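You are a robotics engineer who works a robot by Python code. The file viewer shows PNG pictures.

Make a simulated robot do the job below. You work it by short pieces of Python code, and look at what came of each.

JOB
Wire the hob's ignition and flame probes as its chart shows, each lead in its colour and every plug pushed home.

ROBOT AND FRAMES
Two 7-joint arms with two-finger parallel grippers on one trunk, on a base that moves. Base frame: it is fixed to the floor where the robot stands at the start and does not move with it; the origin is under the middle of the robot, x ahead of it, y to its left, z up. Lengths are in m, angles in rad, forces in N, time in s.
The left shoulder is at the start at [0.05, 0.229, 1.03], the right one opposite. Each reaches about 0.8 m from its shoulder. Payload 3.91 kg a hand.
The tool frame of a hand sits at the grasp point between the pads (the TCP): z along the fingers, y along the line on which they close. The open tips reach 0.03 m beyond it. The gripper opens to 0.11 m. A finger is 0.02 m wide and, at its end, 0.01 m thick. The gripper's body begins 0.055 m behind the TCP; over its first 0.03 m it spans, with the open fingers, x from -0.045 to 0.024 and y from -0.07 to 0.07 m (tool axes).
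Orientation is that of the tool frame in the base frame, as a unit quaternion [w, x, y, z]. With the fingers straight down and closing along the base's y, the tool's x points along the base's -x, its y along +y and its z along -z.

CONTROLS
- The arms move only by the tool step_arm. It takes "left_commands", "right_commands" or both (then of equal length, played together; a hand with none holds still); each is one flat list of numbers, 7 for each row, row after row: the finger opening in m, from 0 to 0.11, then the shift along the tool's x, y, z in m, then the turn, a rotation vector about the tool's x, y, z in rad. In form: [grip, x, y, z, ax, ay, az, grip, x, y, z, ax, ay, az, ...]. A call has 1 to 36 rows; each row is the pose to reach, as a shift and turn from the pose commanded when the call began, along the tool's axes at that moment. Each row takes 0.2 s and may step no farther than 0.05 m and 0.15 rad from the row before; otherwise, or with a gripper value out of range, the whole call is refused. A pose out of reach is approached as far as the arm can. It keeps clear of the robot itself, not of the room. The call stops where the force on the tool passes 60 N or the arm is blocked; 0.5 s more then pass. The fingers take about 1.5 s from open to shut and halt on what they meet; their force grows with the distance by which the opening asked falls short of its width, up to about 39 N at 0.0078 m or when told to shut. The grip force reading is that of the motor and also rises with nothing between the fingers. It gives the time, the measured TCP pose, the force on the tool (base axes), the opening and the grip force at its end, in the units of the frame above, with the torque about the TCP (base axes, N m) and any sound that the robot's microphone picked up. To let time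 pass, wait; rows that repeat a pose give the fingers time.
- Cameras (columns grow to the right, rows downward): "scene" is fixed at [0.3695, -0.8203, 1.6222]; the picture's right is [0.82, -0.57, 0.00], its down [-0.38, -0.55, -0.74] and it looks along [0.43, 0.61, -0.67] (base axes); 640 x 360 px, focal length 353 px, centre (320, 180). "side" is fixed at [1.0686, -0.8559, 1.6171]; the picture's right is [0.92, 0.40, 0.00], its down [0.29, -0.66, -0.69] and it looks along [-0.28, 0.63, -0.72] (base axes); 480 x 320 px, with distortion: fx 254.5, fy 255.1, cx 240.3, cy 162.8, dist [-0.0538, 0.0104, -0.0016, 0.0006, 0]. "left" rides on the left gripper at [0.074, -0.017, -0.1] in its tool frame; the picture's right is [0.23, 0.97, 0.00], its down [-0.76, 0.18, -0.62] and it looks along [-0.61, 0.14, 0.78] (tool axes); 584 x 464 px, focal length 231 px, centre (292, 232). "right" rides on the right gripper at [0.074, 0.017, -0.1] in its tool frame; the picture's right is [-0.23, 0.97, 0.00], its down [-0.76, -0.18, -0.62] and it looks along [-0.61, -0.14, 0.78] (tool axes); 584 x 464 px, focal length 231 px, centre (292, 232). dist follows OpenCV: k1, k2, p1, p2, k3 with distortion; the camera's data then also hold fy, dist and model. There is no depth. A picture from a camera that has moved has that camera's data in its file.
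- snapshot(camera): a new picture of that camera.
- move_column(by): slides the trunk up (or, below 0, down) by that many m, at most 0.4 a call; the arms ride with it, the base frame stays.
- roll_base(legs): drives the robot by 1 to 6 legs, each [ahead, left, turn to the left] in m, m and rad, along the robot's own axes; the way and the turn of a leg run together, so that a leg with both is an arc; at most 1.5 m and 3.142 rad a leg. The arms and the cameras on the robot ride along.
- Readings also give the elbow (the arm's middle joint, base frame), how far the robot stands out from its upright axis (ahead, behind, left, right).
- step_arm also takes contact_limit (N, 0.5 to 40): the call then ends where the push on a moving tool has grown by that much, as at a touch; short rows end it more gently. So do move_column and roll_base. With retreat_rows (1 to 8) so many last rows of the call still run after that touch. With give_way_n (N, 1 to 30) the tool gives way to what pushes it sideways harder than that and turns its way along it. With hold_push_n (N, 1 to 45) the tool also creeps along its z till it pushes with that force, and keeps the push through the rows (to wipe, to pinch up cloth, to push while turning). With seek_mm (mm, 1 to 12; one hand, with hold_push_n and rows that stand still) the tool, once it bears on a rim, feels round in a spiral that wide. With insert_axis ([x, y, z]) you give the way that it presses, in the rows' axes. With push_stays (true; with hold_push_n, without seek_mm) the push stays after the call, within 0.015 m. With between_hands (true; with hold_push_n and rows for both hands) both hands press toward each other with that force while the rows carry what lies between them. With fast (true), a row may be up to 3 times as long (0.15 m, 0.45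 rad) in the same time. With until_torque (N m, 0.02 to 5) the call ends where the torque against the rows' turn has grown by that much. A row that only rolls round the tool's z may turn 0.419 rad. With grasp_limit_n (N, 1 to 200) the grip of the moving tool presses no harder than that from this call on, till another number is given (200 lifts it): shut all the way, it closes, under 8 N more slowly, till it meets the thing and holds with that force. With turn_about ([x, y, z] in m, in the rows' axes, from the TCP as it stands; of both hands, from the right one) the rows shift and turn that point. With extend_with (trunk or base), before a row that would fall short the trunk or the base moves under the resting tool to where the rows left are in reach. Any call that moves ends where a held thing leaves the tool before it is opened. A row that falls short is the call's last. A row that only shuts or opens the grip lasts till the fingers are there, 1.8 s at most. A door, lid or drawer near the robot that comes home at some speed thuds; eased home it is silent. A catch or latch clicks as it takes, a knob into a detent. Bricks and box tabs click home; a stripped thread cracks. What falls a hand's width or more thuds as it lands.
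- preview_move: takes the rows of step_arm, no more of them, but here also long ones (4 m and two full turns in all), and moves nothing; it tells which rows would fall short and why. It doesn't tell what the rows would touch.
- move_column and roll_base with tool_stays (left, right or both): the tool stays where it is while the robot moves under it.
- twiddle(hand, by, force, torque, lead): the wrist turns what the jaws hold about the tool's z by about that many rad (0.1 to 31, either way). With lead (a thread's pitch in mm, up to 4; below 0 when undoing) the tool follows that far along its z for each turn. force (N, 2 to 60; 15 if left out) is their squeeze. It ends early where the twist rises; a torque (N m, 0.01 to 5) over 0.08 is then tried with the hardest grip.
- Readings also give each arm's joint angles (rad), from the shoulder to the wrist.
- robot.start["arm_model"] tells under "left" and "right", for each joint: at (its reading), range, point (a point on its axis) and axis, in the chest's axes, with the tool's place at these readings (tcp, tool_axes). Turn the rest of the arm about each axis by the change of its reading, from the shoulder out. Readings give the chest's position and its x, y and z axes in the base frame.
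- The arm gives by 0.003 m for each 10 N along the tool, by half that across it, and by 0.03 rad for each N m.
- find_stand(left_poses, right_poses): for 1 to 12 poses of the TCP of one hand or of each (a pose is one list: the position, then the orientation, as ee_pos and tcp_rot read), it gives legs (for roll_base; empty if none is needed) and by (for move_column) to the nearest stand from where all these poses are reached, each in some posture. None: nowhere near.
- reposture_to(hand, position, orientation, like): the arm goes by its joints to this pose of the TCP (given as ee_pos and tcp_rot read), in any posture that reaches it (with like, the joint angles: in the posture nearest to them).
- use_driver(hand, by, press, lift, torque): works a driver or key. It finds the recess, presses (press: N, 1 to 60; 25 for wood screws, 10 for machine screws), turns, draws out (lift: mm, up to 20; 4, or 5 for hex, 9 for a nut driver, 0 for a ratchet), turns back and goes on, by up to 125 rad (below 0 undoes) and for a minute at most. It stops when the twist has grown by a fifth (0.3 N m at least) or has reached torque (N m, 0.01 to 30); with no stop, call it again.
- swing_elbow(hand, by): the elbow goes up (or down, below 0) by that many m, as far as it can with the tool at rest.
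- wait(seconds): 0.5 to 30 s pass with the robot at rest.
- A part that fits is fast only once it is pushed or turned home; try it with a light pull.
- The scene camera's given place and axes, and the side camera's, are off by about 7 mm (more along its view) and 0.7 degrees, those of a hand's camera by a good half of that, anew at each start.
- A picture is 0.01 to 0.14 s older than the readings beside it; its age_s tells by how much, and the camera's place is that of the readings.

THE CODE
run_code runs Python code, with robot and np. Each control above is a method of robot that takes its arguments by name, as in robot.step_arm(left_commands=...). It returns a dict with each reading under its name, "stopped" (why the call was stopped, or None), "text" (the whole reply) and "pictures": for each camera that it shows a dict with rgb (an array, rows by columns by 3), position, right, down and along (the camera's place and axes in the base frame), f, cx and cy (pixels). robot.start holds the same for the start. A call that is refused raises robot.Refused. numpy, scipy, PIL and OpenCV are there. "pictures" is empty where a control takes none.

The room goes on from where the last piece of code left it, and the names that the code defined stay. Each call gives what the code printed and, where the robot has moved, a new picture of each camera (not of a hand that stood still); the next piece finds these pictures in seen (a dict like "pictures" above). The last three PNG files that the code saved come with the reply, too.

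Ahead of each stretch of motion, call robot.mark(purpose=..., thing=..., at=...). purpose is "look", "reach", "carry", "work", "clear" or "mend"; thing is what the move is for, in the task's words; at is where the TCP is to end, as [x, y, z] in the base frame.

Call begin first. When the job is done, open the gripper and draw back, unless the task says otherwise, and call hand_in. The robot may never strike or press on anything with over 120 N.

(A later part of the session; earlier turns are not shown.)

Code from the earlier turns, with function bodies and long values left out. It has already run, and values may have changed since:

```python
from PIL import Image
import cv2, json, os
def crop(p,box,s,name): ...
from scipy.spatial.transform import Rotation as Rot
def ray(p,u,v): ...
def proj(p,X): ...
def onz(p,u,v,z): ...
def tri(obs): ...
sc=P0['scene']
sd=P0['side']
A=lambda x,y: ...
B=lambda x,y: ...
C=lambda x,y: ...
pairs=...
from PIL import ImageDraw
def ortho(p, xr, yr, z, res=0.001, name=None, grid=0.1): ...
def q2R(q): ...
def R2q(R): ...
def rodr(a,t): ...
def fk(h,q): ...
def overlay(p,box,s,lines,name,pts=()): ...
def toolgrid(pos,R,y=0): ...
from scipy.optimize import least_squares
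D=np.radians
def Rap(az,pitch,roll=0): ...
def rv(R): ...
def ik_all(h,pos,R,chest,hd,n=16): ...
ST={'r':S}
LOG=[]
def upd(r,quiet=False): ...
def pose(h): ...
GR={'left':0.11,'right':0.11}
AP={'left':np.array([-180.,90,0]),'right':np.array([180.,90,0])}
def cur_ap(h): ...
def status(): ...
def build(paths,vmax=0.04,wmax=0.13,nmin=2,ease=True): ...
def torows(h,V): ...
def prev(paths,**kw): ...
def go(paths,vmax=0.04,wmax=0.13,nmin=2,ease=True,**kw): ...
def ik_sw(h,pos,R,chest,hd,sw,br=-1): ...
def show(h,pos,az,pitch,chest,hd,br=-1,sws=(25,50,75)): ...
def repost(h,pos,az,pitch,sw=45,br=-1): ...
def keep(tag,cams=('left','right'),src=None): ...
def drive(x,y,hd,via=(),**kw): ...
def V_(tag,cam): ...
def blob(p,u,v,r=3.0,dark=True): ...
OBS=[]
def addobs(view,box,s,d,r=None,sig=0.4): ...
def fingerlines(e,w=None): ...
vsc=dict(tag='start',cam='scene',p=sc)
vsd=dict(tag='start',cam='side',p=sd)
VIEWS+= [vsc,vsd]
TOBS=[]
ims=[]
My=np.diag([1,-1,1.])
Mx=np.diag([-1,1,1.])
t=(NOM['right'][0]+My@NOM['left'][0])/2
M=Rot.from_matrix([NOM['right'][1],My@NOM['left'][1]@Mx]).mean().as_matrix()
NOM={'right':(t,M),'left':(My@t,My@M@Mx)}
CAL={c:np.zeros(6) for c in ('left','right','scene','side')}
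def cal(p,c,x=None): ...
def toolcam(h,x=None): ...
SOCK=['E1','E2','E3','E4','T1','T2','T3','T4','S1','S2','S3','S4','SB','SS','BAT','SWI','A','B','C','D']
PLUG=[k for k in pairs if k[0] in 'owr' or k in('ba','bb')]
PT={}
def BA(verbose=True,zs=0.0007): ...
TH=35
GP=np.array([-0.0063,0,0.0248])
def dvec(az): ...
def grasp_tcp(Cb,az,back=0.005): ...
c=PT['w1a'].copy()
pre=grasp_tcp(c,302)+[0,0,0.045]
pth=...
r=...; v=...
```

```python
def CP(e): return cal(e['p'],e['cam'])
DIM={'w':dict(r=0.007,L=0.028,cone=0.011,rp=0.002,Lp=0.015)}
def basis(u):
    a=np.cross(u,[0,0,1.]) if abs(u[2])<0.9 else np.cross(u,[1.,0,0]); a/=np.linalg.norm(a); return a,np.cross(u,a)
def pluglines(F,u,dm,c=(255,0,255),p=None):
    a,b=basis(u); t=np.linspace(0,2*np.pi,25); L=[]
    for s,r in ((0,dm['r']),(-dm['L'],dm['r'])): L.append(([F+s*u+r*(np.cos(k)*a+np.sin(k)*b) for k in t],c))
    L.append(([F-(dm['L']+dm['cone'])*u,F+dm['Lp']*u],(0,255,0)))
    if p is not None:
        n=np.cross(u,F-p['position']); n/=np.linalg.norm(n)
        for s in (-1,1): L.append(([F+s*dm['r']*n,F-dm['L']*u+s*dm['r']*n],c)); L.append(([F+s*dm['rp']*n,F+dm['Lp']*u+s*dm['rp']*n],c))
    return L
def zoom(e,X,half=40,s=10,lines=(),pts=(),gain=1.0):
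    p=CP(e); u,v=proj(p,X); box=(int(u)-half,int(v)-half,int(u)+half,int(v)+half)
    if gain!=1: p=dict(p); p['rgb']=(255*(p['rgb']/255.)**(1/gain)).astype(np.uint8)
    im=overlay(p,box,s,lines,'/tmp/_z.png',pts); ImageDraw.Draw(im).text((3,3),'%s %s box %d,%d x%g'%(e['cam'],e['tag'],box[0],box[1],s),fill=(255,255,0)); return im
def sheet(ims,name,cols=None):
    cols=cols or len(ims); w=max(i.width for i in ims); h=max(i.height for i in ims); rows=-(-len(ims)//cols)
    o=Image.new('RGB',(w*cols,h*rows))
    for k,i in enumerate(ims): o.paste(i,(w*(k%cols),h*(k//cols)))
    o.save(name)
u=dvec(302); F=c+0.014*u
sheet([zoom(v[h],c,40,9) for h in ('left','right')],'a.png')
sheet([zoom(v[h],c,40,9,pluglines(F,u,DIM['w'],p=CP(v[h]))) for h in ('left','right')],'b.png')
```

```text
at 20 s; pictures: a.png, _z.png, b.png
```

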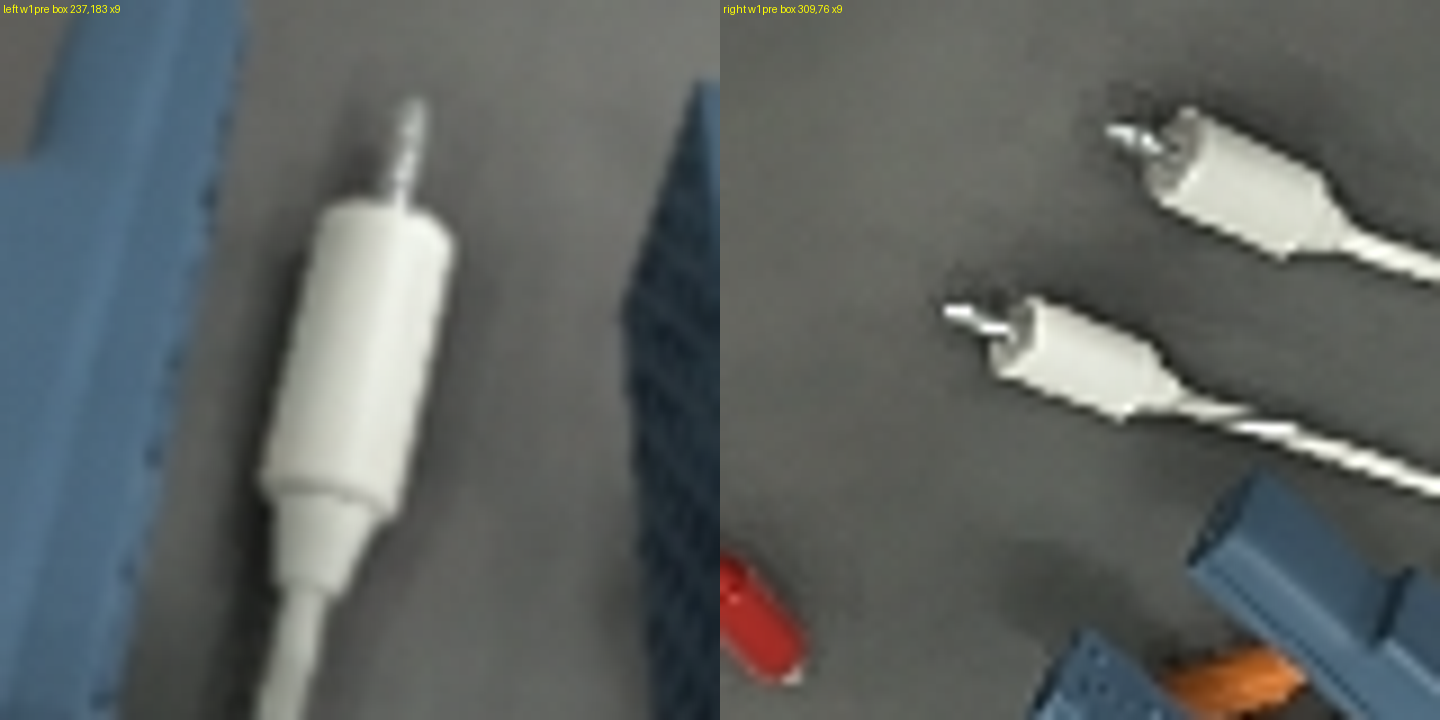

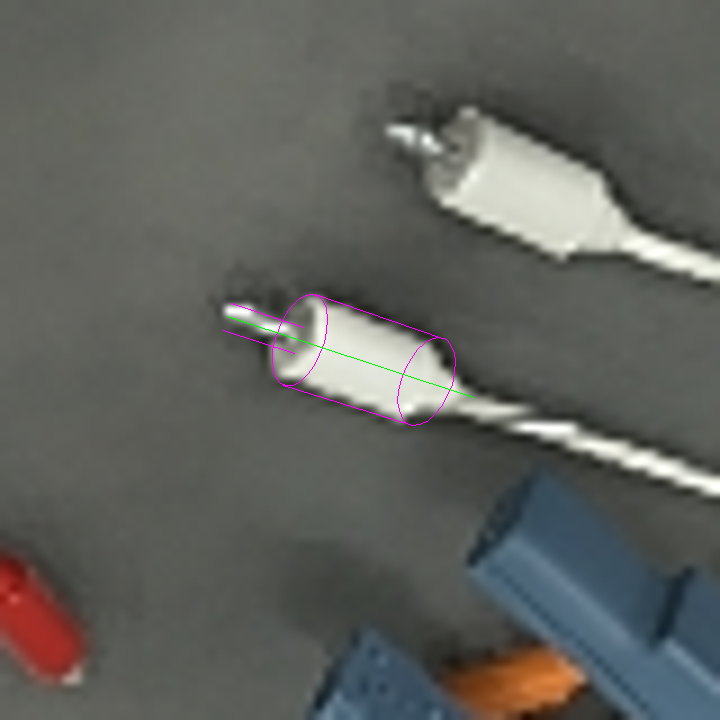

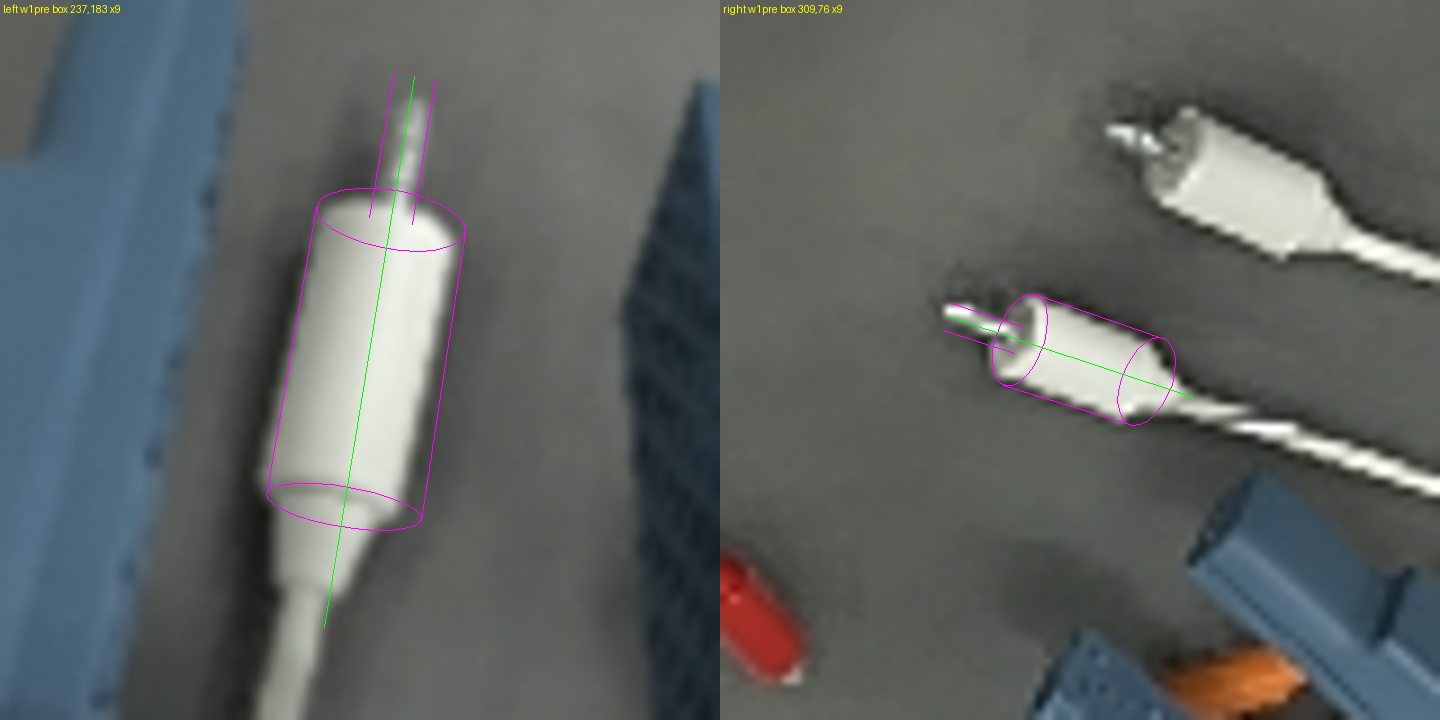

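```python
def overlay(p,box,s,lines,name=None,pts=()):
    im=Image.fromarray(p['rgb']).crop(box); im=im.resize((int(im.width*s),int(im.height*s)),Image.BICUBIC); d=ImageDraw.Draw(im)
    f=lambda X:tuple((proj(p,X)-np.array(box[:2]))*s)
    for L,c in lines: d.line([f(x) for x in L],fill=c)
    for X,c,t in pts:
        u,v=f(X) if len(X)==3 else tuple((np.array(X)-box[:2])*s); k=3 if t else 1.5; d.ellipse([u-k,v-k,u+k,v+k],outline=c); d.text((u+4,v),t,fill=c)
    if name and not name.startswith('/tmp'): im.save(name)
    return im
def campose(e):
    """tool pose from the camera's nominal place (less noisy than the readings)"""
    t,M=NOM[e['cam']]; p=e['p']; R=Rot.from_matrix(np.stack([p['right'],p['down'],p['along']],1)@M.T).as_matrix()
    return np.array(p['position'])-R@t,R
def keep(tag,cams=('left','right')):
    out={}
    for c in cams:
        p=robot.snapshot(camera=c)['pictures'][c]; e=dict(tag=tag,cam=c,p=p); VIEWS.append(e); out[c]=e
    hands={}
    for h in ('left','right'):
        hands[h]=(*(campose(out[h]) if h in out else pose(h)),ST['r'][h+'_gripper_width'])
    for c,e in out.items():
        e['hands']=hands
        if c in hands: e['pos'],e['R'],e['w']=hands[c]
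    return out
def boxes(w,m=0.0008):
    B=[]
    for s in (-1,1):
        for z0,z1,th in ((0.008,0.030,0.0102),(-0.04,0.012,0.017)):
            ys=sorted([s*(w/2+0.0012),s*(w/2+th+m)]); B.append((np.array([-0.01-m,ys[0],z0]),np.array([0.01+m,ys[1],z1+m])))
    B.append((np.array([-0.026,-0.062,-0.10]),np.array([0.0245,0.062,-0.052]))); B.append((np.array([-0.046,-0.03,-0.11]),np.array([0.0,0.03,-0.052])))
    B.append((np.array([-0.014,-w/2-0.024,-0.056]),np.array([0.014,w/2+0.024,-0.036])))
    return B
def occl(e,X):
    o=CP(e)['position']; hit=np.zeros(len(X),bool)
    for h,(p,R,w) in e.get('hands',{}).items():
        a=R.T@(o-p); b=(X-p)@R; d=b-a; d[np.abs(d)<1e-9]=1e-9
        for lo,hi in boxes(w):
            t0=(lo-a)/d; t1=(hi-a)/d; tn=np.minimum(t0,t1).max(1); tf=np.maximum(t0,t1).min(1)
            hit|=(tn<tf)&(tn<1)&(tf>0)
    return hit
def chan(rgb,col):
    I=rgb.astype(np.float32); R_,G_,B_=I[...,0],I[...,1],I[...,2]
    return {'w':np.minimum(np.minimum(R_,G_),B_),'o':R_-B_,'r':R_-G_,'b':B_-R_}[col]
def model_pts(F,u,dm,o,plan=None):
    """3D edge points and a neighbour outside each"""
    n=np.cross(u,F-0.013*u-o); n/=np.linalg.norm(n); f=np.cross(n,u); 
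    if f@(o-F)<0: f=-f
    X=[];Y=[]
    for sg in (-1,1):
        for k in np.linspace(0.07,0.93,12):
            P=F-k*dm['L']*u+sg*dm['r']*n; X.append(P); Y.append(P+sg*n*1e-3)
        for k in np.linspace(0.25,0.85,4):
            P=F-(dm['L']+k*dm['cone'])*u+sg*(dm['c0']+(dm['c1']-dm['c0'])*k)*n; X.append(P); Y.append(P+sg*n*1e-3)
    for a in D(np.array([-60,-50,-40,-30,-20,20,30,40,50,60])):
        P=F+dm['r']*(np.cos(a)*f+np.sin(a)*n); X.append(P); Y.append(P+u*1e-3)
    return np.array(X),np.array(Y)
def fitplug(es,F,u,col,dm=None,prior=None,free=(),search=(4,3,2,1.5),pins=(),verbose=True):
    """prior(F,u)->residuals; pins: [(view,u,v)] hand-picked pin tips"""
    dm=dict(DIM[col] if dm is None else dm); u=u/np.linalg.norm(u); CH=[chan(e['p']['rgb'],col) for e in es]; PS=[CP(e) for e in es]
    for sr in search:
        a,b=basis(u); data=[]
        for e,ch,p in zip(es,CH,PS):
            X,Y=model_pts(F,u,dm,p['position']); x=proj(p,X); nn=proj(p,Y)-x; nn/=np.linalg.norm(nn,axis=1)[:,None]
            ok=~occl(e,X)&~occl(e,X+(Y-X)*0.7)&((X-p['position'])@p['along']>0.02)&(x[:,0]>3)&(x[:,1]>3)&(x[:,0]<ch.shape[1]-3)&(x[:,1]<ch.shape[0]-3)
            ts=np.arange(-sr-0.5,sr+0.51,0.125); G=x[:,None,:]+ts[None,:,None]*nn[:,None,:]-0.5
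            pr=cv2.remap(ch,G[...,0].astype(np.float32),G[...,1].astype(np.float32),cv2.INTER_CUBIC)
            g=pr[:,:-8]-pr[:,8:]; tm=ts[4:-4]; k=g.argmax(1); gm=g.max(1)
            ww=np.clip(g-0.6*gm[:,None],0,None)*(np.abs(tm[None,:]-tm[k][:,None])<1.2); te=(ww*tm).sum(1)/np.maximum(ww.sum(1),1e-6)
            ok&=(gm>7)&(k>0)&(k<len(tm)-1)
            data.append((ok,x+te[:,None]*nn,nn))
        def un(z):
            uu=u+z[3]*a/0.02+z[4]*b/0.02; d2=dict(dm)
            for i,k in enumerate(free): d2[k]=dm[k]+z[5+i]
            return F+z[:3],uu/np.linalg.norm(uu),d2
        def f(z):
            F2,u2,d2=un(z); r=[z/0.01]
            for p,(ok,xe,nn) in zip(PS,data):
                X,_=model_pts(F2,u2,d2,p['position']); r.append((((proj(p,X)-xe)*nn).sum(1)/0.35)[ok])
            for e,pu,pv in pins: r.append((proj(CP(e),F2+d2['Lp']*u2)-(pu,pv))/0.25)
            if prior: r.append(np.ravel(prior(F2,u2)))
            return np.concatenate(r)
        s=least_squares(f,np.zeros(5+len(free)),loss='cauchy',f_scale=1.5,x_scale=1e-3); F,u,dm=un(s.x)
    sd_=np.sqrt(np.diag(np.linalg.pinv(s.jac.T@s.jac)))
    if verbose: print('fit F',F,'u',u,'n',[int(d[0].sum()) for d in data],'rms %.2f'%(np.sqrt(np.mean(s.fun**2))*0.35),'sd mm',np.round(sd_[:3]*1000,2),'deg',np.round(np.degrees(sd_[3:5]/0.02),1),{k:round(dm[k],5) for k in free})
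    return dict(F=F,u=u,dm=dm,es=es,data=data,col=col)
def showfit(ft,name='a.png',half=36,s=9,extra=(),gain=1.0):
    ims=[]
    for e,(ok,xe,nn) in zip(ft['es'],ft['data']):
        ims.append(zoom(e,ft['F']-0.008*ft['u'],half,s,pluglines(ft['F'],ft['u'],ft['dm'],p=CP(e)),[(x,(0,255,255),'') for x in xe[ok]]+list(extra),gain))
    if name: sheet(ims,name)
    return ims
DIM['w']=dict(r=0.0063,L=0.026,cone=0.010,c0=0.0052,c1=0.003,rp=0.00175,Lp=0.014)
v=keep('w1pre')
for h in v: print(h,v[h]['pos']-pose(h)[0],rv(v[h]['R'].T@pose(h)[1]))
ft=fitplug([v['left'],v['right']],c+0.013*u,u,'w',free=('r','c0','c1','Lp'),pins=[(v['left'],237+415/9,183+96/9),(v['right'],309+(942-720)/9,76+308/9)])
showfit(ft)
```

```text
left [0.0001 0.0023 0.0006] [-0.0009  0.0015  0.0002]
right [-0.0002 -0.0006  0.0013] [-0.0004  0.0021 -0.0002]
fit F [ 0.8562 -0.0772  0.7858] u [ 0.4916 -0.869  -0.056 ] n [42, 41] rms 0.36 sd mm [0.11 0.14 0.38] deg [0.3 1.1] {'r': np.float64(0.00625), 'c0': np.float64(0.00527), 'c1': np.float64(0.00269), 'Lp': np.float64(0.01492)}
at 20 s; pictures: a.png
```

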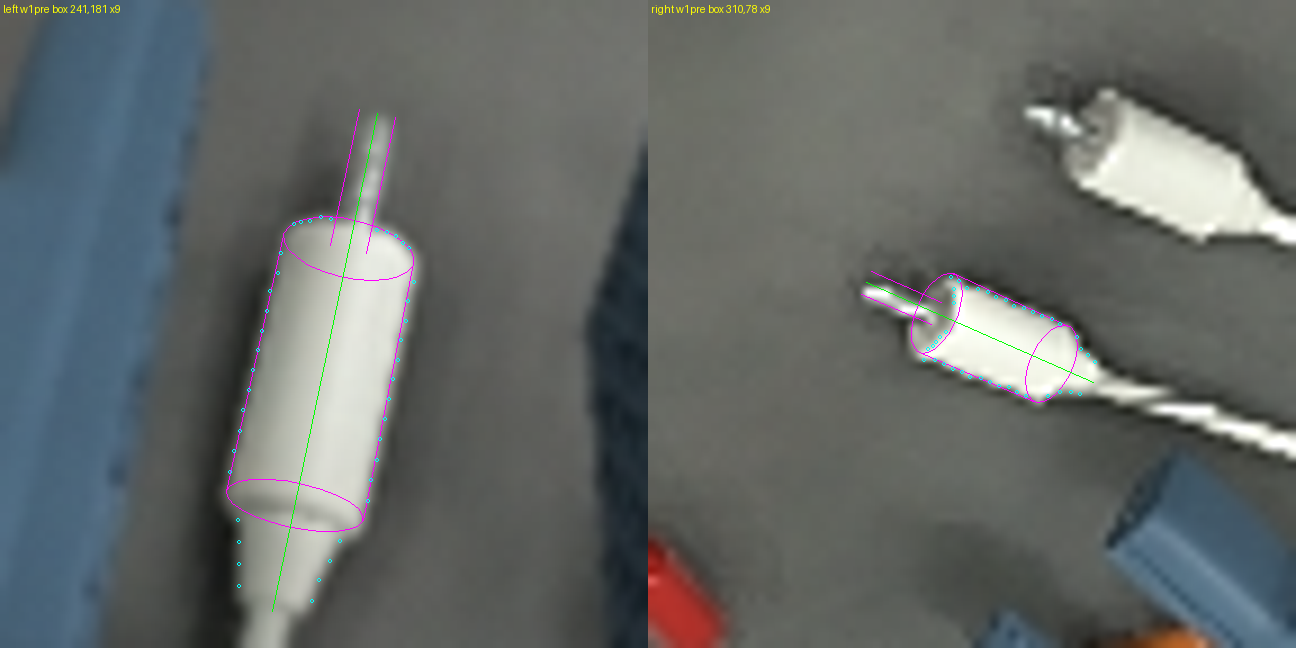

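```python
r=robot.snapshot(camera='left'); print(r.keys()); print(r['text'])
DIM['w'].update(r=0.00625,Lp=0.015,c0=0.0053,c1=0.0027)
def sync():
    """fresh tool poses from the hand cameras' places, no motion"""
    for h in ('left','right'):
        r=robot.snapshot(camera=h); p,R=campose(dict(cam=h,p=r['pictures'][h]))
        ST['r']=dict(ST['r']); ST['r'][h+'_ee_pos']=list(p); ST['r'][h+'_tcp_rot']=R2q(R)
sync(); print(pose('left')[0],v['left']['pos'])
def steps(h,pts,ap,grip=None,**kw):
    """explicit rows: positions pts, one orientation"""
    g=GR[h] if grip is None else grip; ap=(list(ap)+[0])[:3]
    V=[np.r_[p,ap,g] for p in pts]; r=upd(robot.step_arm(**{h+'_commands':torows(h,V)},**kw)); GR[h]=g; AP[h]=np.array(ap,float); return r
az=299.7; G=ft['F']-0.018*dvec(az); G[2]=0.780+0.00625
tgt=G-Rap(az,TH)@GP; print(tgt)
robot.mark(purpose='reach',thing='the first white lead',at=list(map(float,tgt)))
r=go({'left':[(tgt+[0,0,0.005],(az,35),0.027)]},vmax=0.02)
sync(); print(pose('left')[0]-tgt)
r=steps('left',[tgt+[0,0,k*0.001] for k in (4,3,2,1,0,-1,-2,-3)],(az,35),contact_limit=2.5)
print(r['text']); v=keep('w1down'); print(v['left']['pos']-tgt, 'corner z',(v['left']['pos']+v['left']['R']@np.array([-0.01,0,0.03]))[2])
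sheet([zoom(v[h],ft['F'],50,7,pluglines(ft['F'],ft['u'],DIM['w'],p=CP(v[h]))) for h in ('left','right')],'a.png')
```

```text
dict_keys(['stopped', 'text', 'taken', 'pictures'])
taken
[ 0.8364 -0.0446  0.852 ] [ 0.8364 -0.0446  0.852 ]
[ 0.839  -0.0471  0.8056]
[ 0.     -0.0007  0.0041]
STOPPED: stopped in row 8 (left hand): the force on the tool changed by as much as was asked; the commanded pose now lies on the row's line, as far along as the tool got
time: 23.6
left_ee_pos: [0.84, -0.0475, 0.8059]
left_tcp_rot: [0.231, 0.768, -0.442, 0.402]
left_contact_force: [-0.1, 1.0, 0.3]
left_ft_torque: [-0.01, -0.04, -0.03]
left_gripper_width: 0.0275
left_grip_force: 0.0
left_joint angles: [0.332, -0.087, -0.621, 1.55, 0.517, -0.981, 2.684]
left_elbow: [0.5288, 0.2602, 0.843]
right_ee_pos: [0.8614, -0.2711, 1.0012]
right_tcp_rot: [0.247, -0.546, 0.782, 0.171]
right_contact_force: [-0.3, -0.3, 0.2]
right_ft_torque: [-0.03, -0.01, 0.0]
right_gripper_width: 0.04
right_grip_force: 0.1
right_joint angles: [1.468, 1.237, -1.354, 1.55, 2.019, -1.312, -0.946]
right_elbow: [0.5339, -0.4446, 1.1228]
left joints allow a turn about the tool's z of: [6.283, 0.0]
trunk travel left (down, up): [-0.351, 0.152]
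robot x, y, heading: [0.3651, 0.0713, 0.001]
stands out: [0.546, 0.295, 0.295, 0.574]
chest position: [0.3625, 0.0707, 1.1295]
chest axes: [[1.0, 0.0016, 0.0001], [-0.0016, 1.0, 0.0], [-0.0001, 0.0, 1.0]]
stopped in row 8 (left hand): the force on the tool changed by as much as was asked; the commanded pose now lies on the row's line, as far along as the tool got
[ 0.0011 -0.002  -0.0003] corner z 0.7799870744268957
at 24 s; pictures: scene, left, side, a.png
```

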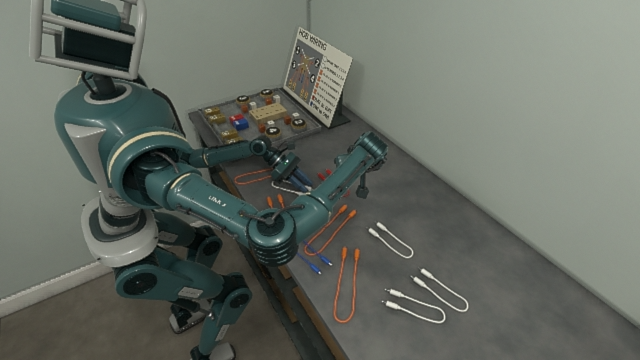

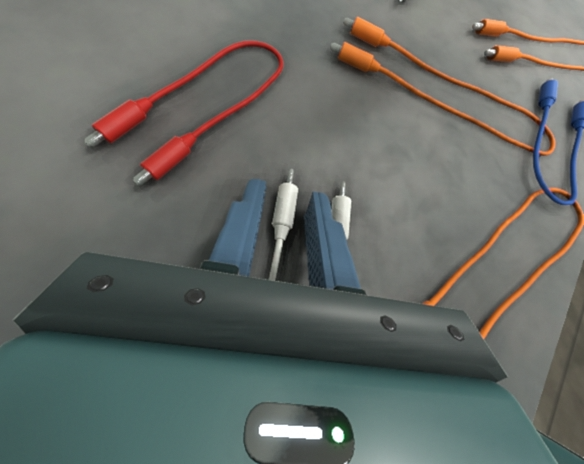

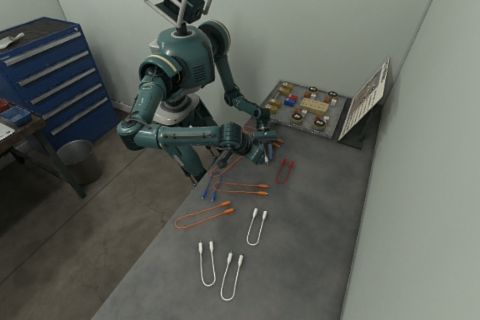

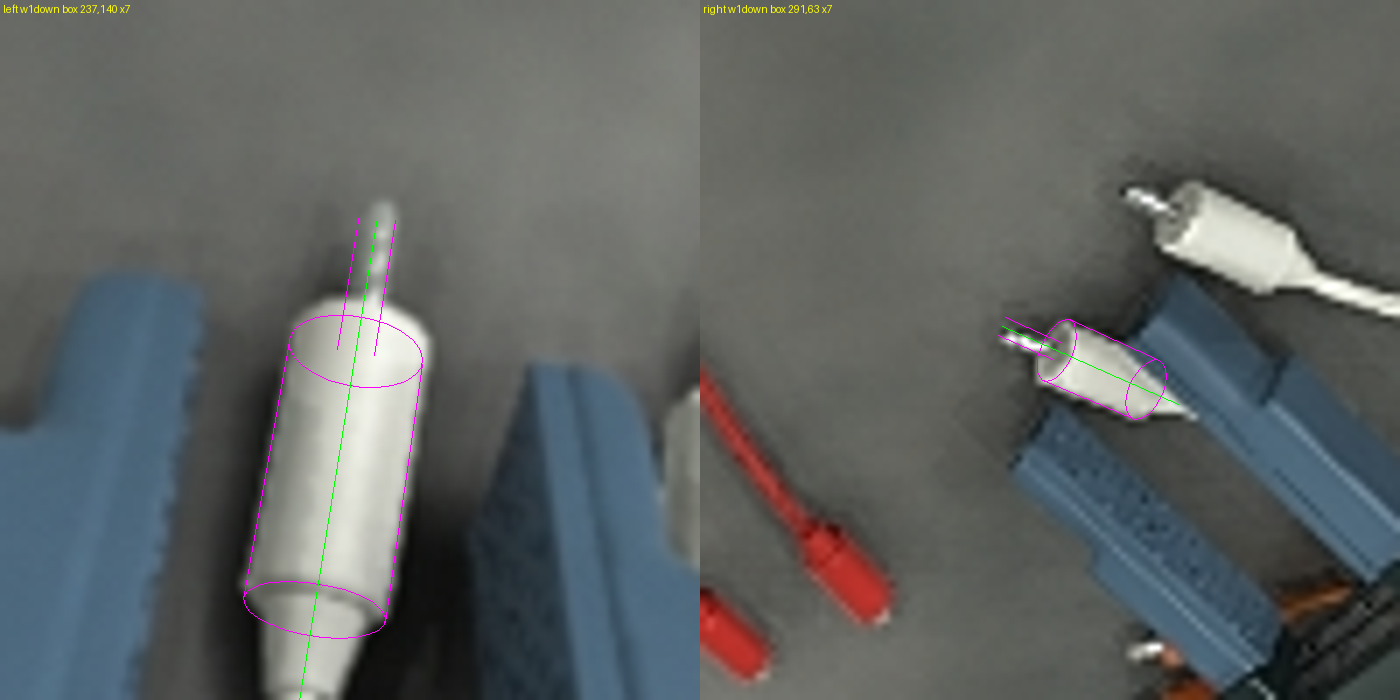

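```python
robot.mark(purpose='reach',thing='the first white lead',at=list(map(float,pose('left')[0])))
def grip(h,w,n=1,**kw):
    r=upd(robot.step_arm(**{h+'_commands':[w,0,0,0,0,0,0]*n},**kw)); GR[h]=w; return r
r=grip('left',0.0); print(r['text']); print(r['pictures'].keys())
def fkread(r,h):
    Rc=Rot.from_matrix(np.array(r['chest axes']).T).as_matrix(); p,R,_,_=fk(h,np.array(r[h+'_joint angles'])); return np.array(r['chest position'])+Rc@p,Rc@R
v=keep('w1grip')
for h in v: print(h,'read',r[h+'_ee_pos'],'cam',v[h]['pos'],'fk',fkread(r,h)[0])
for l in LOG:
    if 'left_ee_pos' in l: print(l['time'],[np.round((fkread(l,h)[0]-l[h+'_ee_pos'])*1000,1) for h in('left','right')])
for e in VIEWS:
    if e['cam'] in('left','right'): print(e['tag'],e['cam'],campose(e)[0])
sheet([zoom(v[h],ft['F'],50,7) for h in ('left','right')],'a.png')
```

```text
time: 24.4
left_ee_pos: [0.8399, -0.0474, 0.8059]
left_tcp_rot: [0.231, 0.768, -0.442, 0.402]
left_contact_force: [0.0, -0.3, 0.1]
left_mean force: [0.28, 0.04, 0.37]
left_ft_torque: [0.01, 0.0, -0.04]
left_gripper_width: 0.0107
left_grip_force: 39.5
left_joint angles: [0.332, -0.087, -0.621, 1.552, 0.517, -0.981, 2.684]
left_elbow: [0.5288, 0.2602, 0.843]
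right_ee_pos: [0.8615, -0.2711, 1.0013]
right_tcp_rot: [0.247, -0.546, 0.782, 0.171]
right_contact_force: [1.1, 1.1, -0.9]
right_mean force: [-0.14, -0.18, 0.11]
right_ft_torque: [-0.02, 0.03, -0.02]
right_gripper_width: 0.04
right_grip_force: 0.0
right_joint angles: [1.468, 1.237, -1.354, 1.55, 2.019, -1.312, -0.946]
right_elbow: [0.5339, -0.4446, 1.1228]
left joints allow a turn about the tool's z of: [6.283, 0.0]
trunk travel left (down, up): [-0.351, 0.152]
robot x, y, heading: [0.3651, 0.0713, 0.001]
stands out: [0.546, 0.295, 0.295, 0.574]
chest position: [0.3626, 0.0707, 1.1295]
chest axes: [[1.0, 0.0016, 0.0], [-0.0016, 1.0, 0.0], [0.0, 0.0, 1.0]]
dict_keys([])
left read [0.8399, -0.0474, 0.8059] cam [ 0.84   -0.049   0.8054] fk [ 0.8402 -0.0491  0.8048]
right read [0.8615, -0.2711, 1.0013] cam [ 0.8612 -0.2717  1.0026] fk [ 0.8614 -0.2708  1.0006]
1.8 [array([0.9, 0.3, 0.7]), array([0.7, 1. , 0. ])]
7.1 [array([ 1.4, -0.4, -0.9]), array([ 0.4, -0.8, -0.2])]
11.8 [array([ 0.6, -0.3,  0.7]), array([ 0.2, -0.2, -0.9])]
14.5 [array([ 0.3,  0. , -1.7]), array([ 1. , -1.8, -0.7])]
19.8 [array([-0.1,  0.3, -1.1]), array([-0.6, -0.2, -1. ])]
21.3 [array([ 1.1, -0.8, -2.1]), array([-0.4,  0.1, -1.8])]
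23.6 [array([ 0.1, -1.4, -1.9]), array([-0.1,  0.3, -0.5])]
24.4 [array([ 0.3, -1.7, -1.1]), array([-0.1,  0.3, -0.7])]
far left [0.4394 0.2411 1.0004]
far right [0.5205 0.0195 1.04  ]
stand0 left [0.8023 0.3114 1.0001]
stand0 right [0.8824 0.0929 1.0397]
w1pre left [ 0.8364 -0.0446  0.852 ]
w1pre right [ 0.8612 -0.2716  1.0024]
w1pre left [ 0.8364 -0.0446  0.852 ]
w1pre right [ 0.8612 -0.2716  1.0024]
w1down left [ 0.8401 -0.049   0.8054]
w1down right [ 0.8611 -0.2717  1.0025]
w1grip left [ 0.84   -0.049   0.8054]
w1grip right [ 0.8612 -0.2717  1.0026]
at 24 s; pictures: scene, left, side, a.png
```

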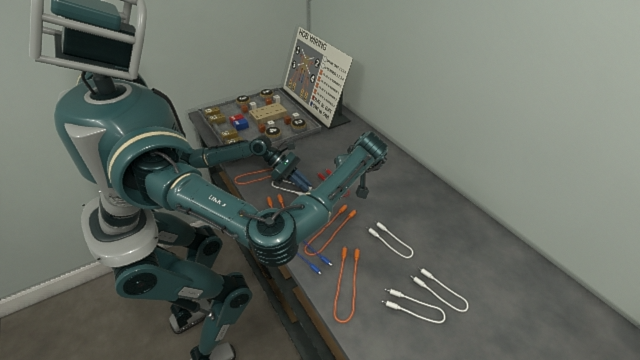

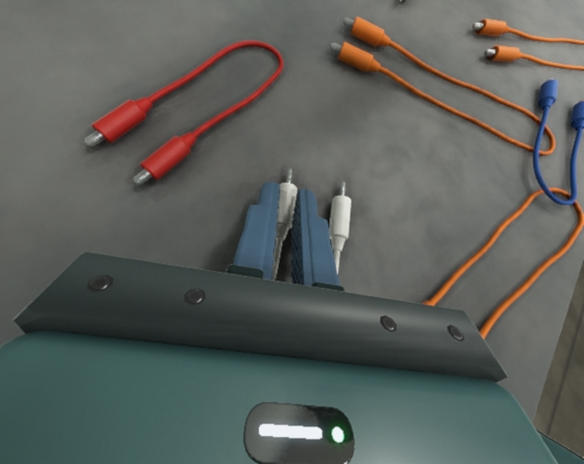

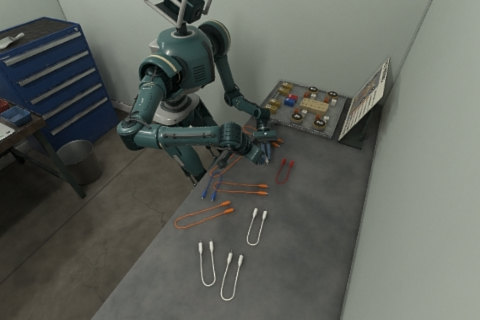

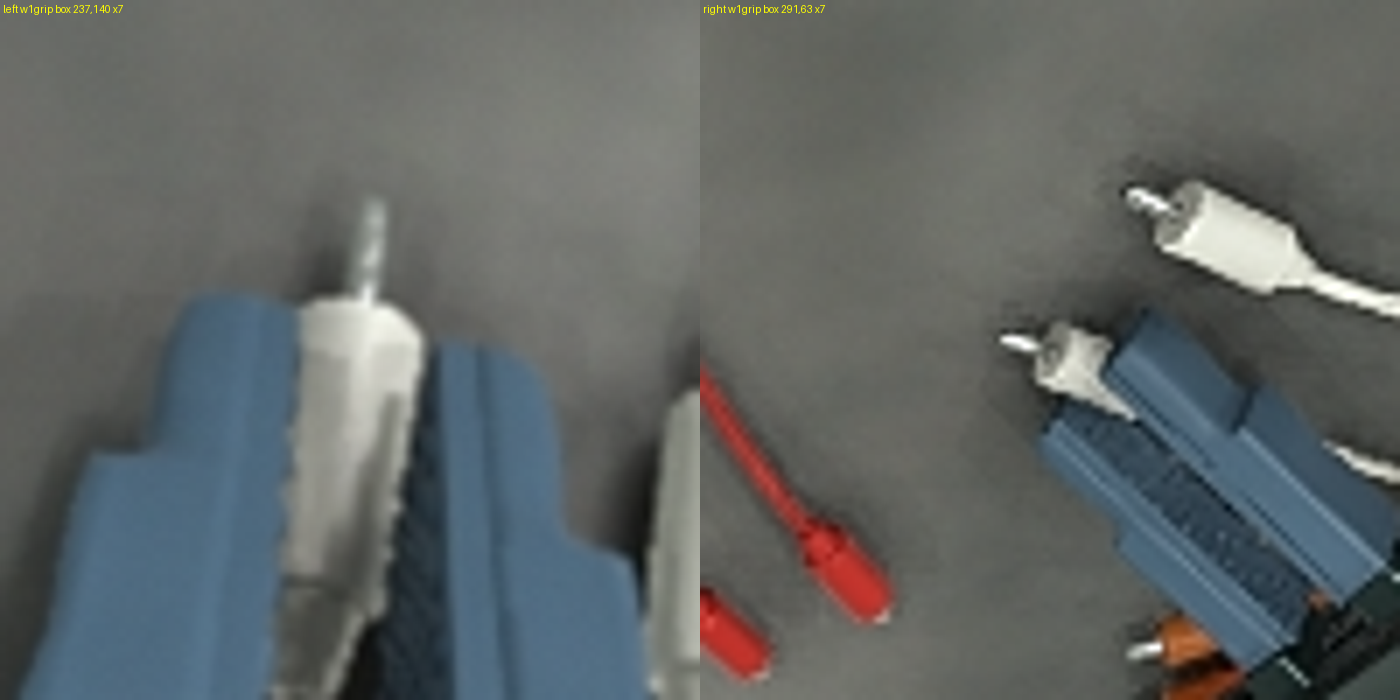

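```python
CMD={}
def sync(full=False):
    """best tool poses: mean of reading, camera place and joints; no motion"""
    r0=ST['r']=dict(ST['r']); raw=[l for l in LOG if 'left_ee_pos' in l][-1]
    for h in ('left','right'):
        p1,R1=campose(dict(cam=h,p=robot.snapshot(camera=h)['pictures'][h])); p2,R2=fkread(raw,h)
        p=0.4*p1+0.4*np.array(raw[h+'_ee_pos'])+0.2*p2; R=Rot.from_matrix([R1,q2R(raw[h+'_tcp_rot']),R2]).mean([0.4,0.4,0.2]).as_matrix()
        r0[h+'_ee_pos']=list(p); r0[h+'_tcp_rot']=R2q(R)
def keep(tag,cams=('left','right')):
    sync(); out={}; hands={h:(*pose(h),ST['r'][h+'_gripper_width']) for h in ('left','right')}
    for c in cams:
        p=dict(robot.snapshot(camera=c)['pictures'][c]); e=dict(tag=tag,cam=c,p=p,hands=hands)
        if c in hands:
            e['pos'],e['R'],e['w']=hands[c]; t,M=NOM[c]; p['position']=e['pos']+e['R']@t; p['right'],p['down'],p['along']=(e['R']@M).T
        VIEWS.append(e); out[c]=e
    return out
v=keep('w1grip'); VG=v
p0=pose('left')[0]
pth={'left':[(p0+[-0.003,0,0.05],(298,35),0),([0.83,-0.06,1.02],(282,40),0),([0.83,-0.085,1.18],(268,45),0)]}
r=prev(pth)
if 'every row is in reach' in r['text']:
    robot.mark(purpose='carry',thing='the first white lead',at=[0.83,-0.085,1.18])
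    r=go(pth,vmax=0.028); status(); v=keep('w1hang',('left','right','scene','side'))
```

```text
12 rows: every row is in reach
left [ 0.8307 -0.0856  1.181 ] ap [267.9  44.8  -0.1] w 0.0106 gf 39.3 F [-0.7, 0.7, 0.2] q [ 1.42 -0.21 -0.59  1.21  1.28 -1.69  2.76] elb [0.712 0.225 1.105]
right [ 0.8614 -0.2711  1.0011] ap [-110.2  125.     0.1] w 0.04 gf 0.0 F [0.9, 0.1, -0.1] q [ 1.47  1.24 -1.36  1.55  2.02 -1.31 -0.95] elb [ 0.532 -0.442  1.122]
t 27.9 base [0.3651, 0.0713, 0.001] chest [0.3627, 0.0707, 1.1326] out [0.546, 0.295, 0.295, 0.574]
at 29 s; pictures: scene, left, side
```

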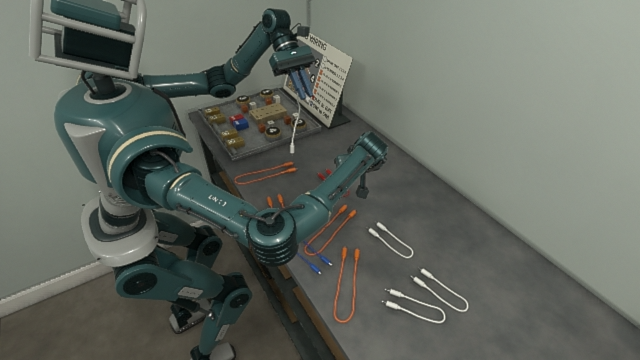

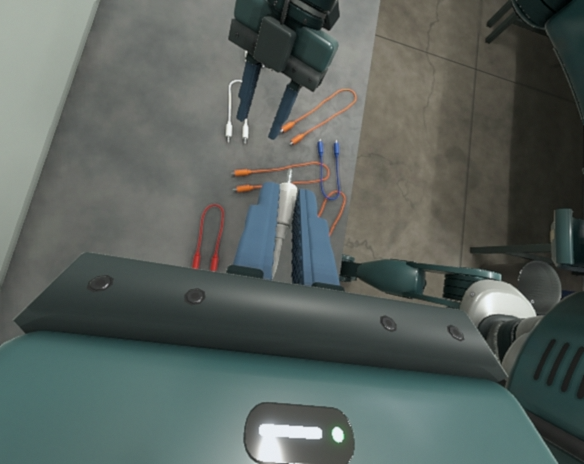

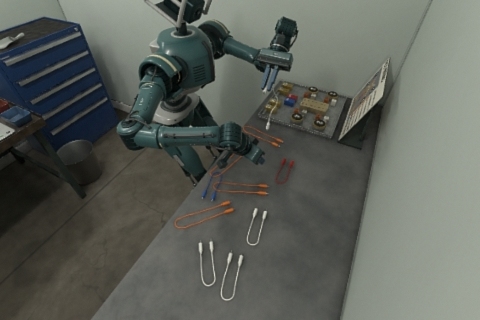

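```python
v2=keep('w1hang2',('right','scene','side'))
X,_=tri([(CP(v2['scene']),292,150),(CP(v2['side']),267.5,127)]); print(X,_)
Image.fromarray(v2['right']['p']['rgb']).save('a.png')
sheet([zoom(vv[c],X+[0,0,0.03*(c!='right')],45,5) for vv in (v,v2) for c in('right','scene','side')],'b.png',3)
```

```text
[ 0.8246 -0.0165  0.9321] [0.0002, 0.0002]
at 31 s; pictures: a.png, b.png
```

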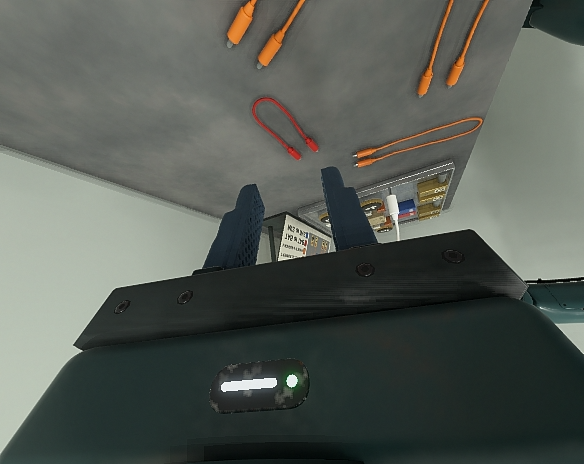

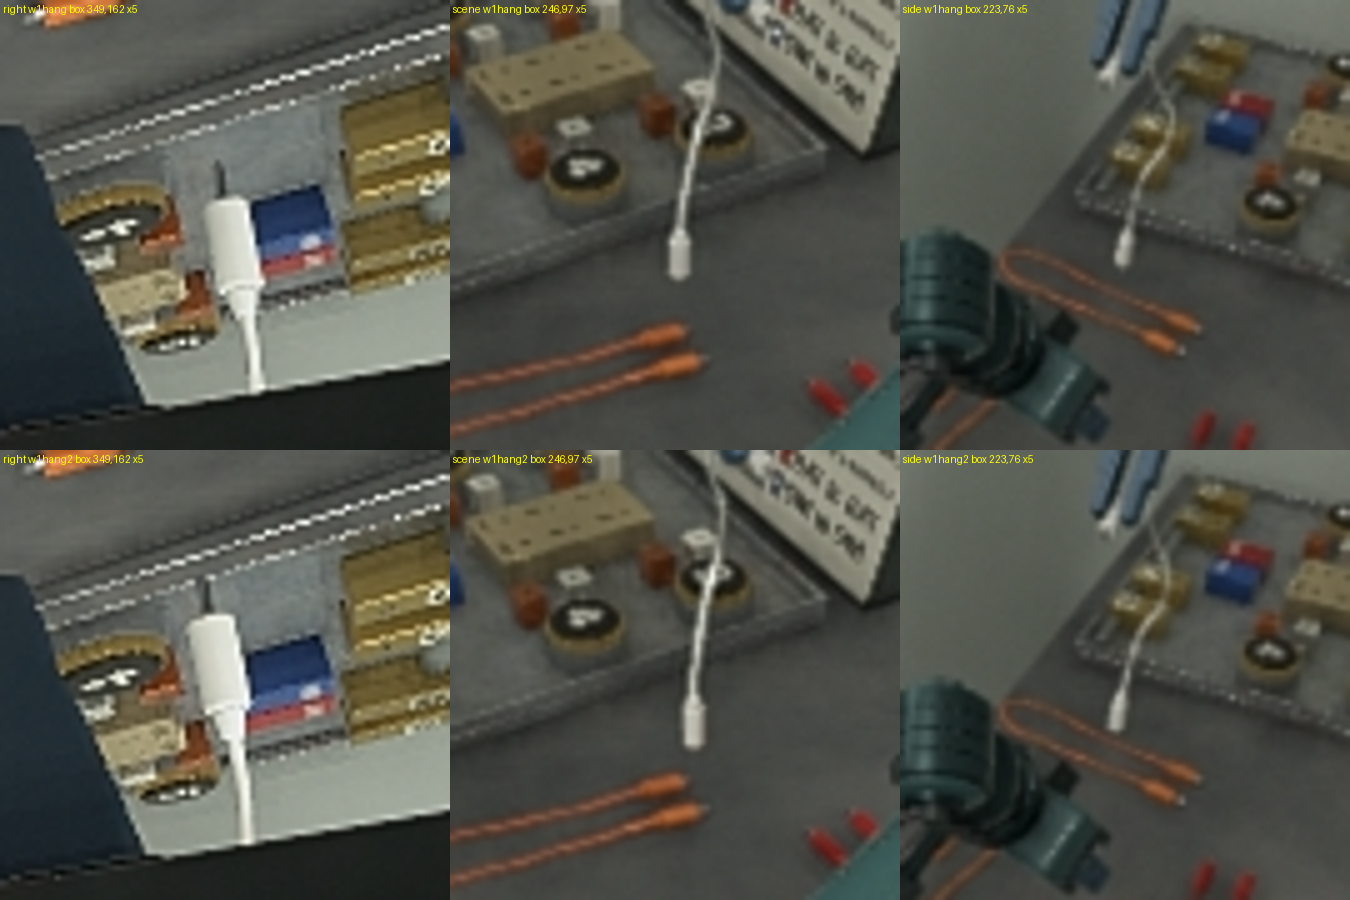

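```python
import time
def track(cam,X,col='w',half=30,thr=170):
    p=cal(robot.snapshot(camera=cam)['pictures'][cam],cam); u,v=proj(p,X).astype(int)
    ch=chan(p['rgb'],col)[max(v-half,0):v+half,max(u-half,0):u+half]; m=cv2.morphologyEx((ch>thr).astype(np.uint8),cv2.MORPH_OPEN,np.ones((5,5),np.uint8))
    n,lab,st,ce=cv2.connectedComponentsWithStats(m)
    if n<2: return None
    k=1+st[1:,4].argmax(); return np.round(ce[k]+[max(u-half,0),max(v-half,0)],1),st[k,4]
for i in range(14):
    print(track('right',X),end=' '); time.sleep(0.15)
r=upd(robot.wait(seconds=0.5)); print(r['time'])
```

```text
(array([392.8, 206.2]), np.int32(214)) (array([393.3, 206.1]), np.int32(186)) (array([393.2, 206.1]), np.int32(189)) (array([393.5, 206.3]), np.int32(178)) (array([392.9, 206.2]), np.int32(208)) (array([392.9, 206.2]), np.int32(208)) (array([393.6, 206.3]), np.int32(175)) (array([392.9, 206.2]), np.int32(208)) (array([393.9, 206.5]), np.int32(162)) (array([392.9, 206.2]), np.int32(209)) (array([393.2, 206.1]), np.int32(189)) (array([393., 206.]), np.int32(199)) (array([393.3, 206.2]), np.int32(187)) (array([393.2, 206.2]), np.int32(192)) 31.3
at 31 s; pictures: scene, side
```

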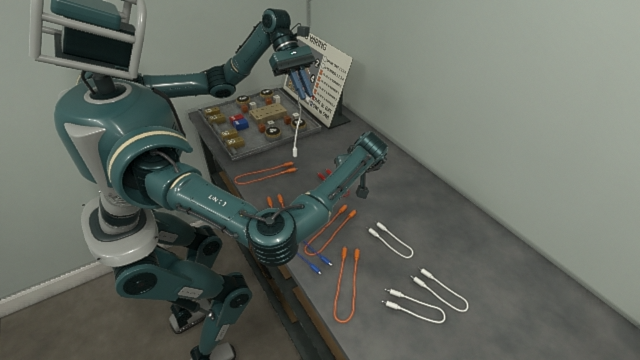

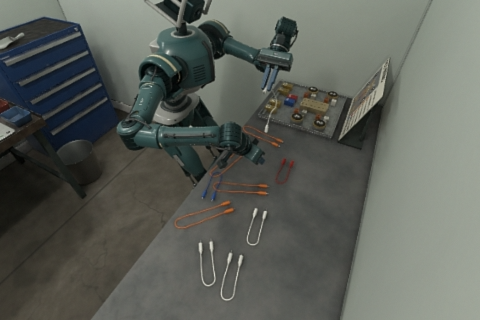

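```python
def white_blob(cam,X,half=14):
    p=cal(robot.snapshot(camera=cam)['pictures'][cam],cam); u,v=proj(p,X).astype(int)
    ch=chan(p['rgb'],'w')[v-half:v+half,u-half:u+half]; m=cv2.morphologyEx((ch>120).astype(np.uint8),cv2.MORPH_OPEN,np.ones((3,3),np.uint8))
    ys,xs=np.nonzero(m); return np.round([xs.mean()+u-half,ys.mean()+v-half],1) if len(xs) else None
for i in range(5):
    print(ST['r']['time'],track('right',X),white_blob('scene',X))
    r=upd(robot.wait(seconds=0.7))
```

```text
31.3 (array([392.8, 205.5]), np.int32(192)) [294.5 151.5]
32.0 (array([392.6, 205.2]), np.int32(203)) [294.5 151.9]
32.7 (array([392.5, 205.2]), np.int32(203)) [294.5 151.9]
33.4 (array([392.9, 205.4]), np.int32(185)) [294.5 151.9]
34.1 (array([392.6, 205.2]), np.int32(201)) [294.5 151.9]
at 35 s; pictures: scene, side
```

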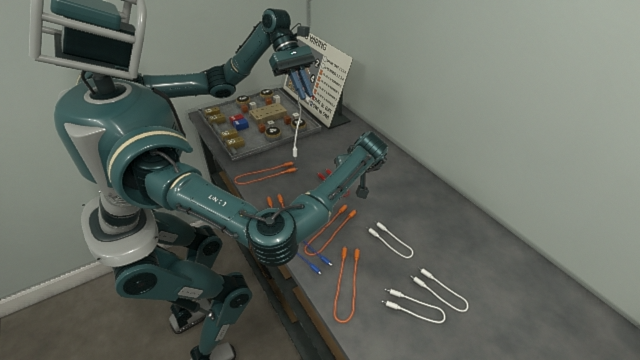

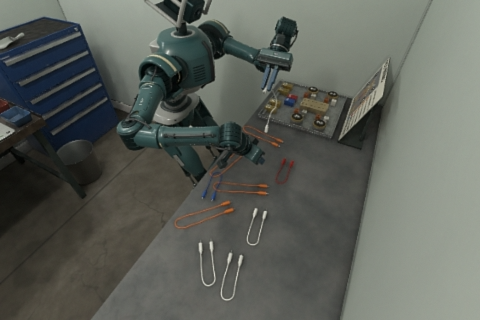

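```python
v=keep('w1hang3',('left','right','scene','side'))
X,er=tri([(CP(v['scene']),295,152.4),(CP(v['right']),393,205.7)]); print(X,er)
u0=np.array([0,0,-1.])
fh=fitplug([v['right'],v['scene'],v['side']],X+0.013*u0,u0,'w',search=(3,2,1.5,1.5))
showfit(fh,'a.png',24,10)
INH={}
def inhand(h,ft,e):
    p,R,w=e['hands'][h]; F=R.T@(ft['F']-p); u=R.T@ft['u']
    print(h,'in hand F',F*1000,'u',u,'theta %.1f'%np.degrees(np.arctan2(u[0],u[2])),'tip',(F+ft['dm']['Lp']*u)*1000); return F,u
def held_prior(h,e,sy=0.0004,su=0.015,F0=None,u0=None,sF=0.002,sth=0.05):
    p,R,w=e['hands'][h]
    def pr(F,u):
        Ft=R.T@(F-p); ut=R.T@u; r=[(Ft[1]-0.018*ut[1])/sy,ut[1]/su]
        if F0 is not None: r+=list((Ft-F0)/sF)
        if u0 is not None: r+=list((ut-u0)/sth)
        return r
    return pr
fg=fitplug([VG['left'],VG['right']],ft['F'],dvec(299.7),'w',prior=held_prior('left',VG['left']),pins=[(VG['left'],237+374/7,140+196/7),(VG['right'],291+(1000-700)/7,63+339/7)])
INH['left']=inhand('left',fg,VG['left']); showfit(fg,'b.png')
print('expected',(GP+0.018*np.array([np.sin(D(35)),0,np.cos(D(35))]))*1000)
```

```text
[ 0.825  -0.035   0.9347] [0.0007, 0.0007]
fit F [ 0.8247 -0.0342  0.9192] u [-0.061  -0.04   -0.9973] n [42, 42, 42] rms 0.15 sd mm [0.17 0.64 0.25] deg [2.  0.5] {}
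fit F [ 0.8574 -0.0781  0.7858] u [ 0.5049 -0.8629 -0.022 ] n [18, 27] rms 0.34 sd mm [0.11 0.12 0.21] deg [0.3 0.7] {}
left in hand F [ 3.5364 -0.1934 39.5188] u [ 0.553  -0.0041  0.8332] theta 33.6 tip [11.8311 -0.2543 52.0166]
expected [ 4.0244  0.     39.5447]
at 35 s; pictures: a.png, b.png
```

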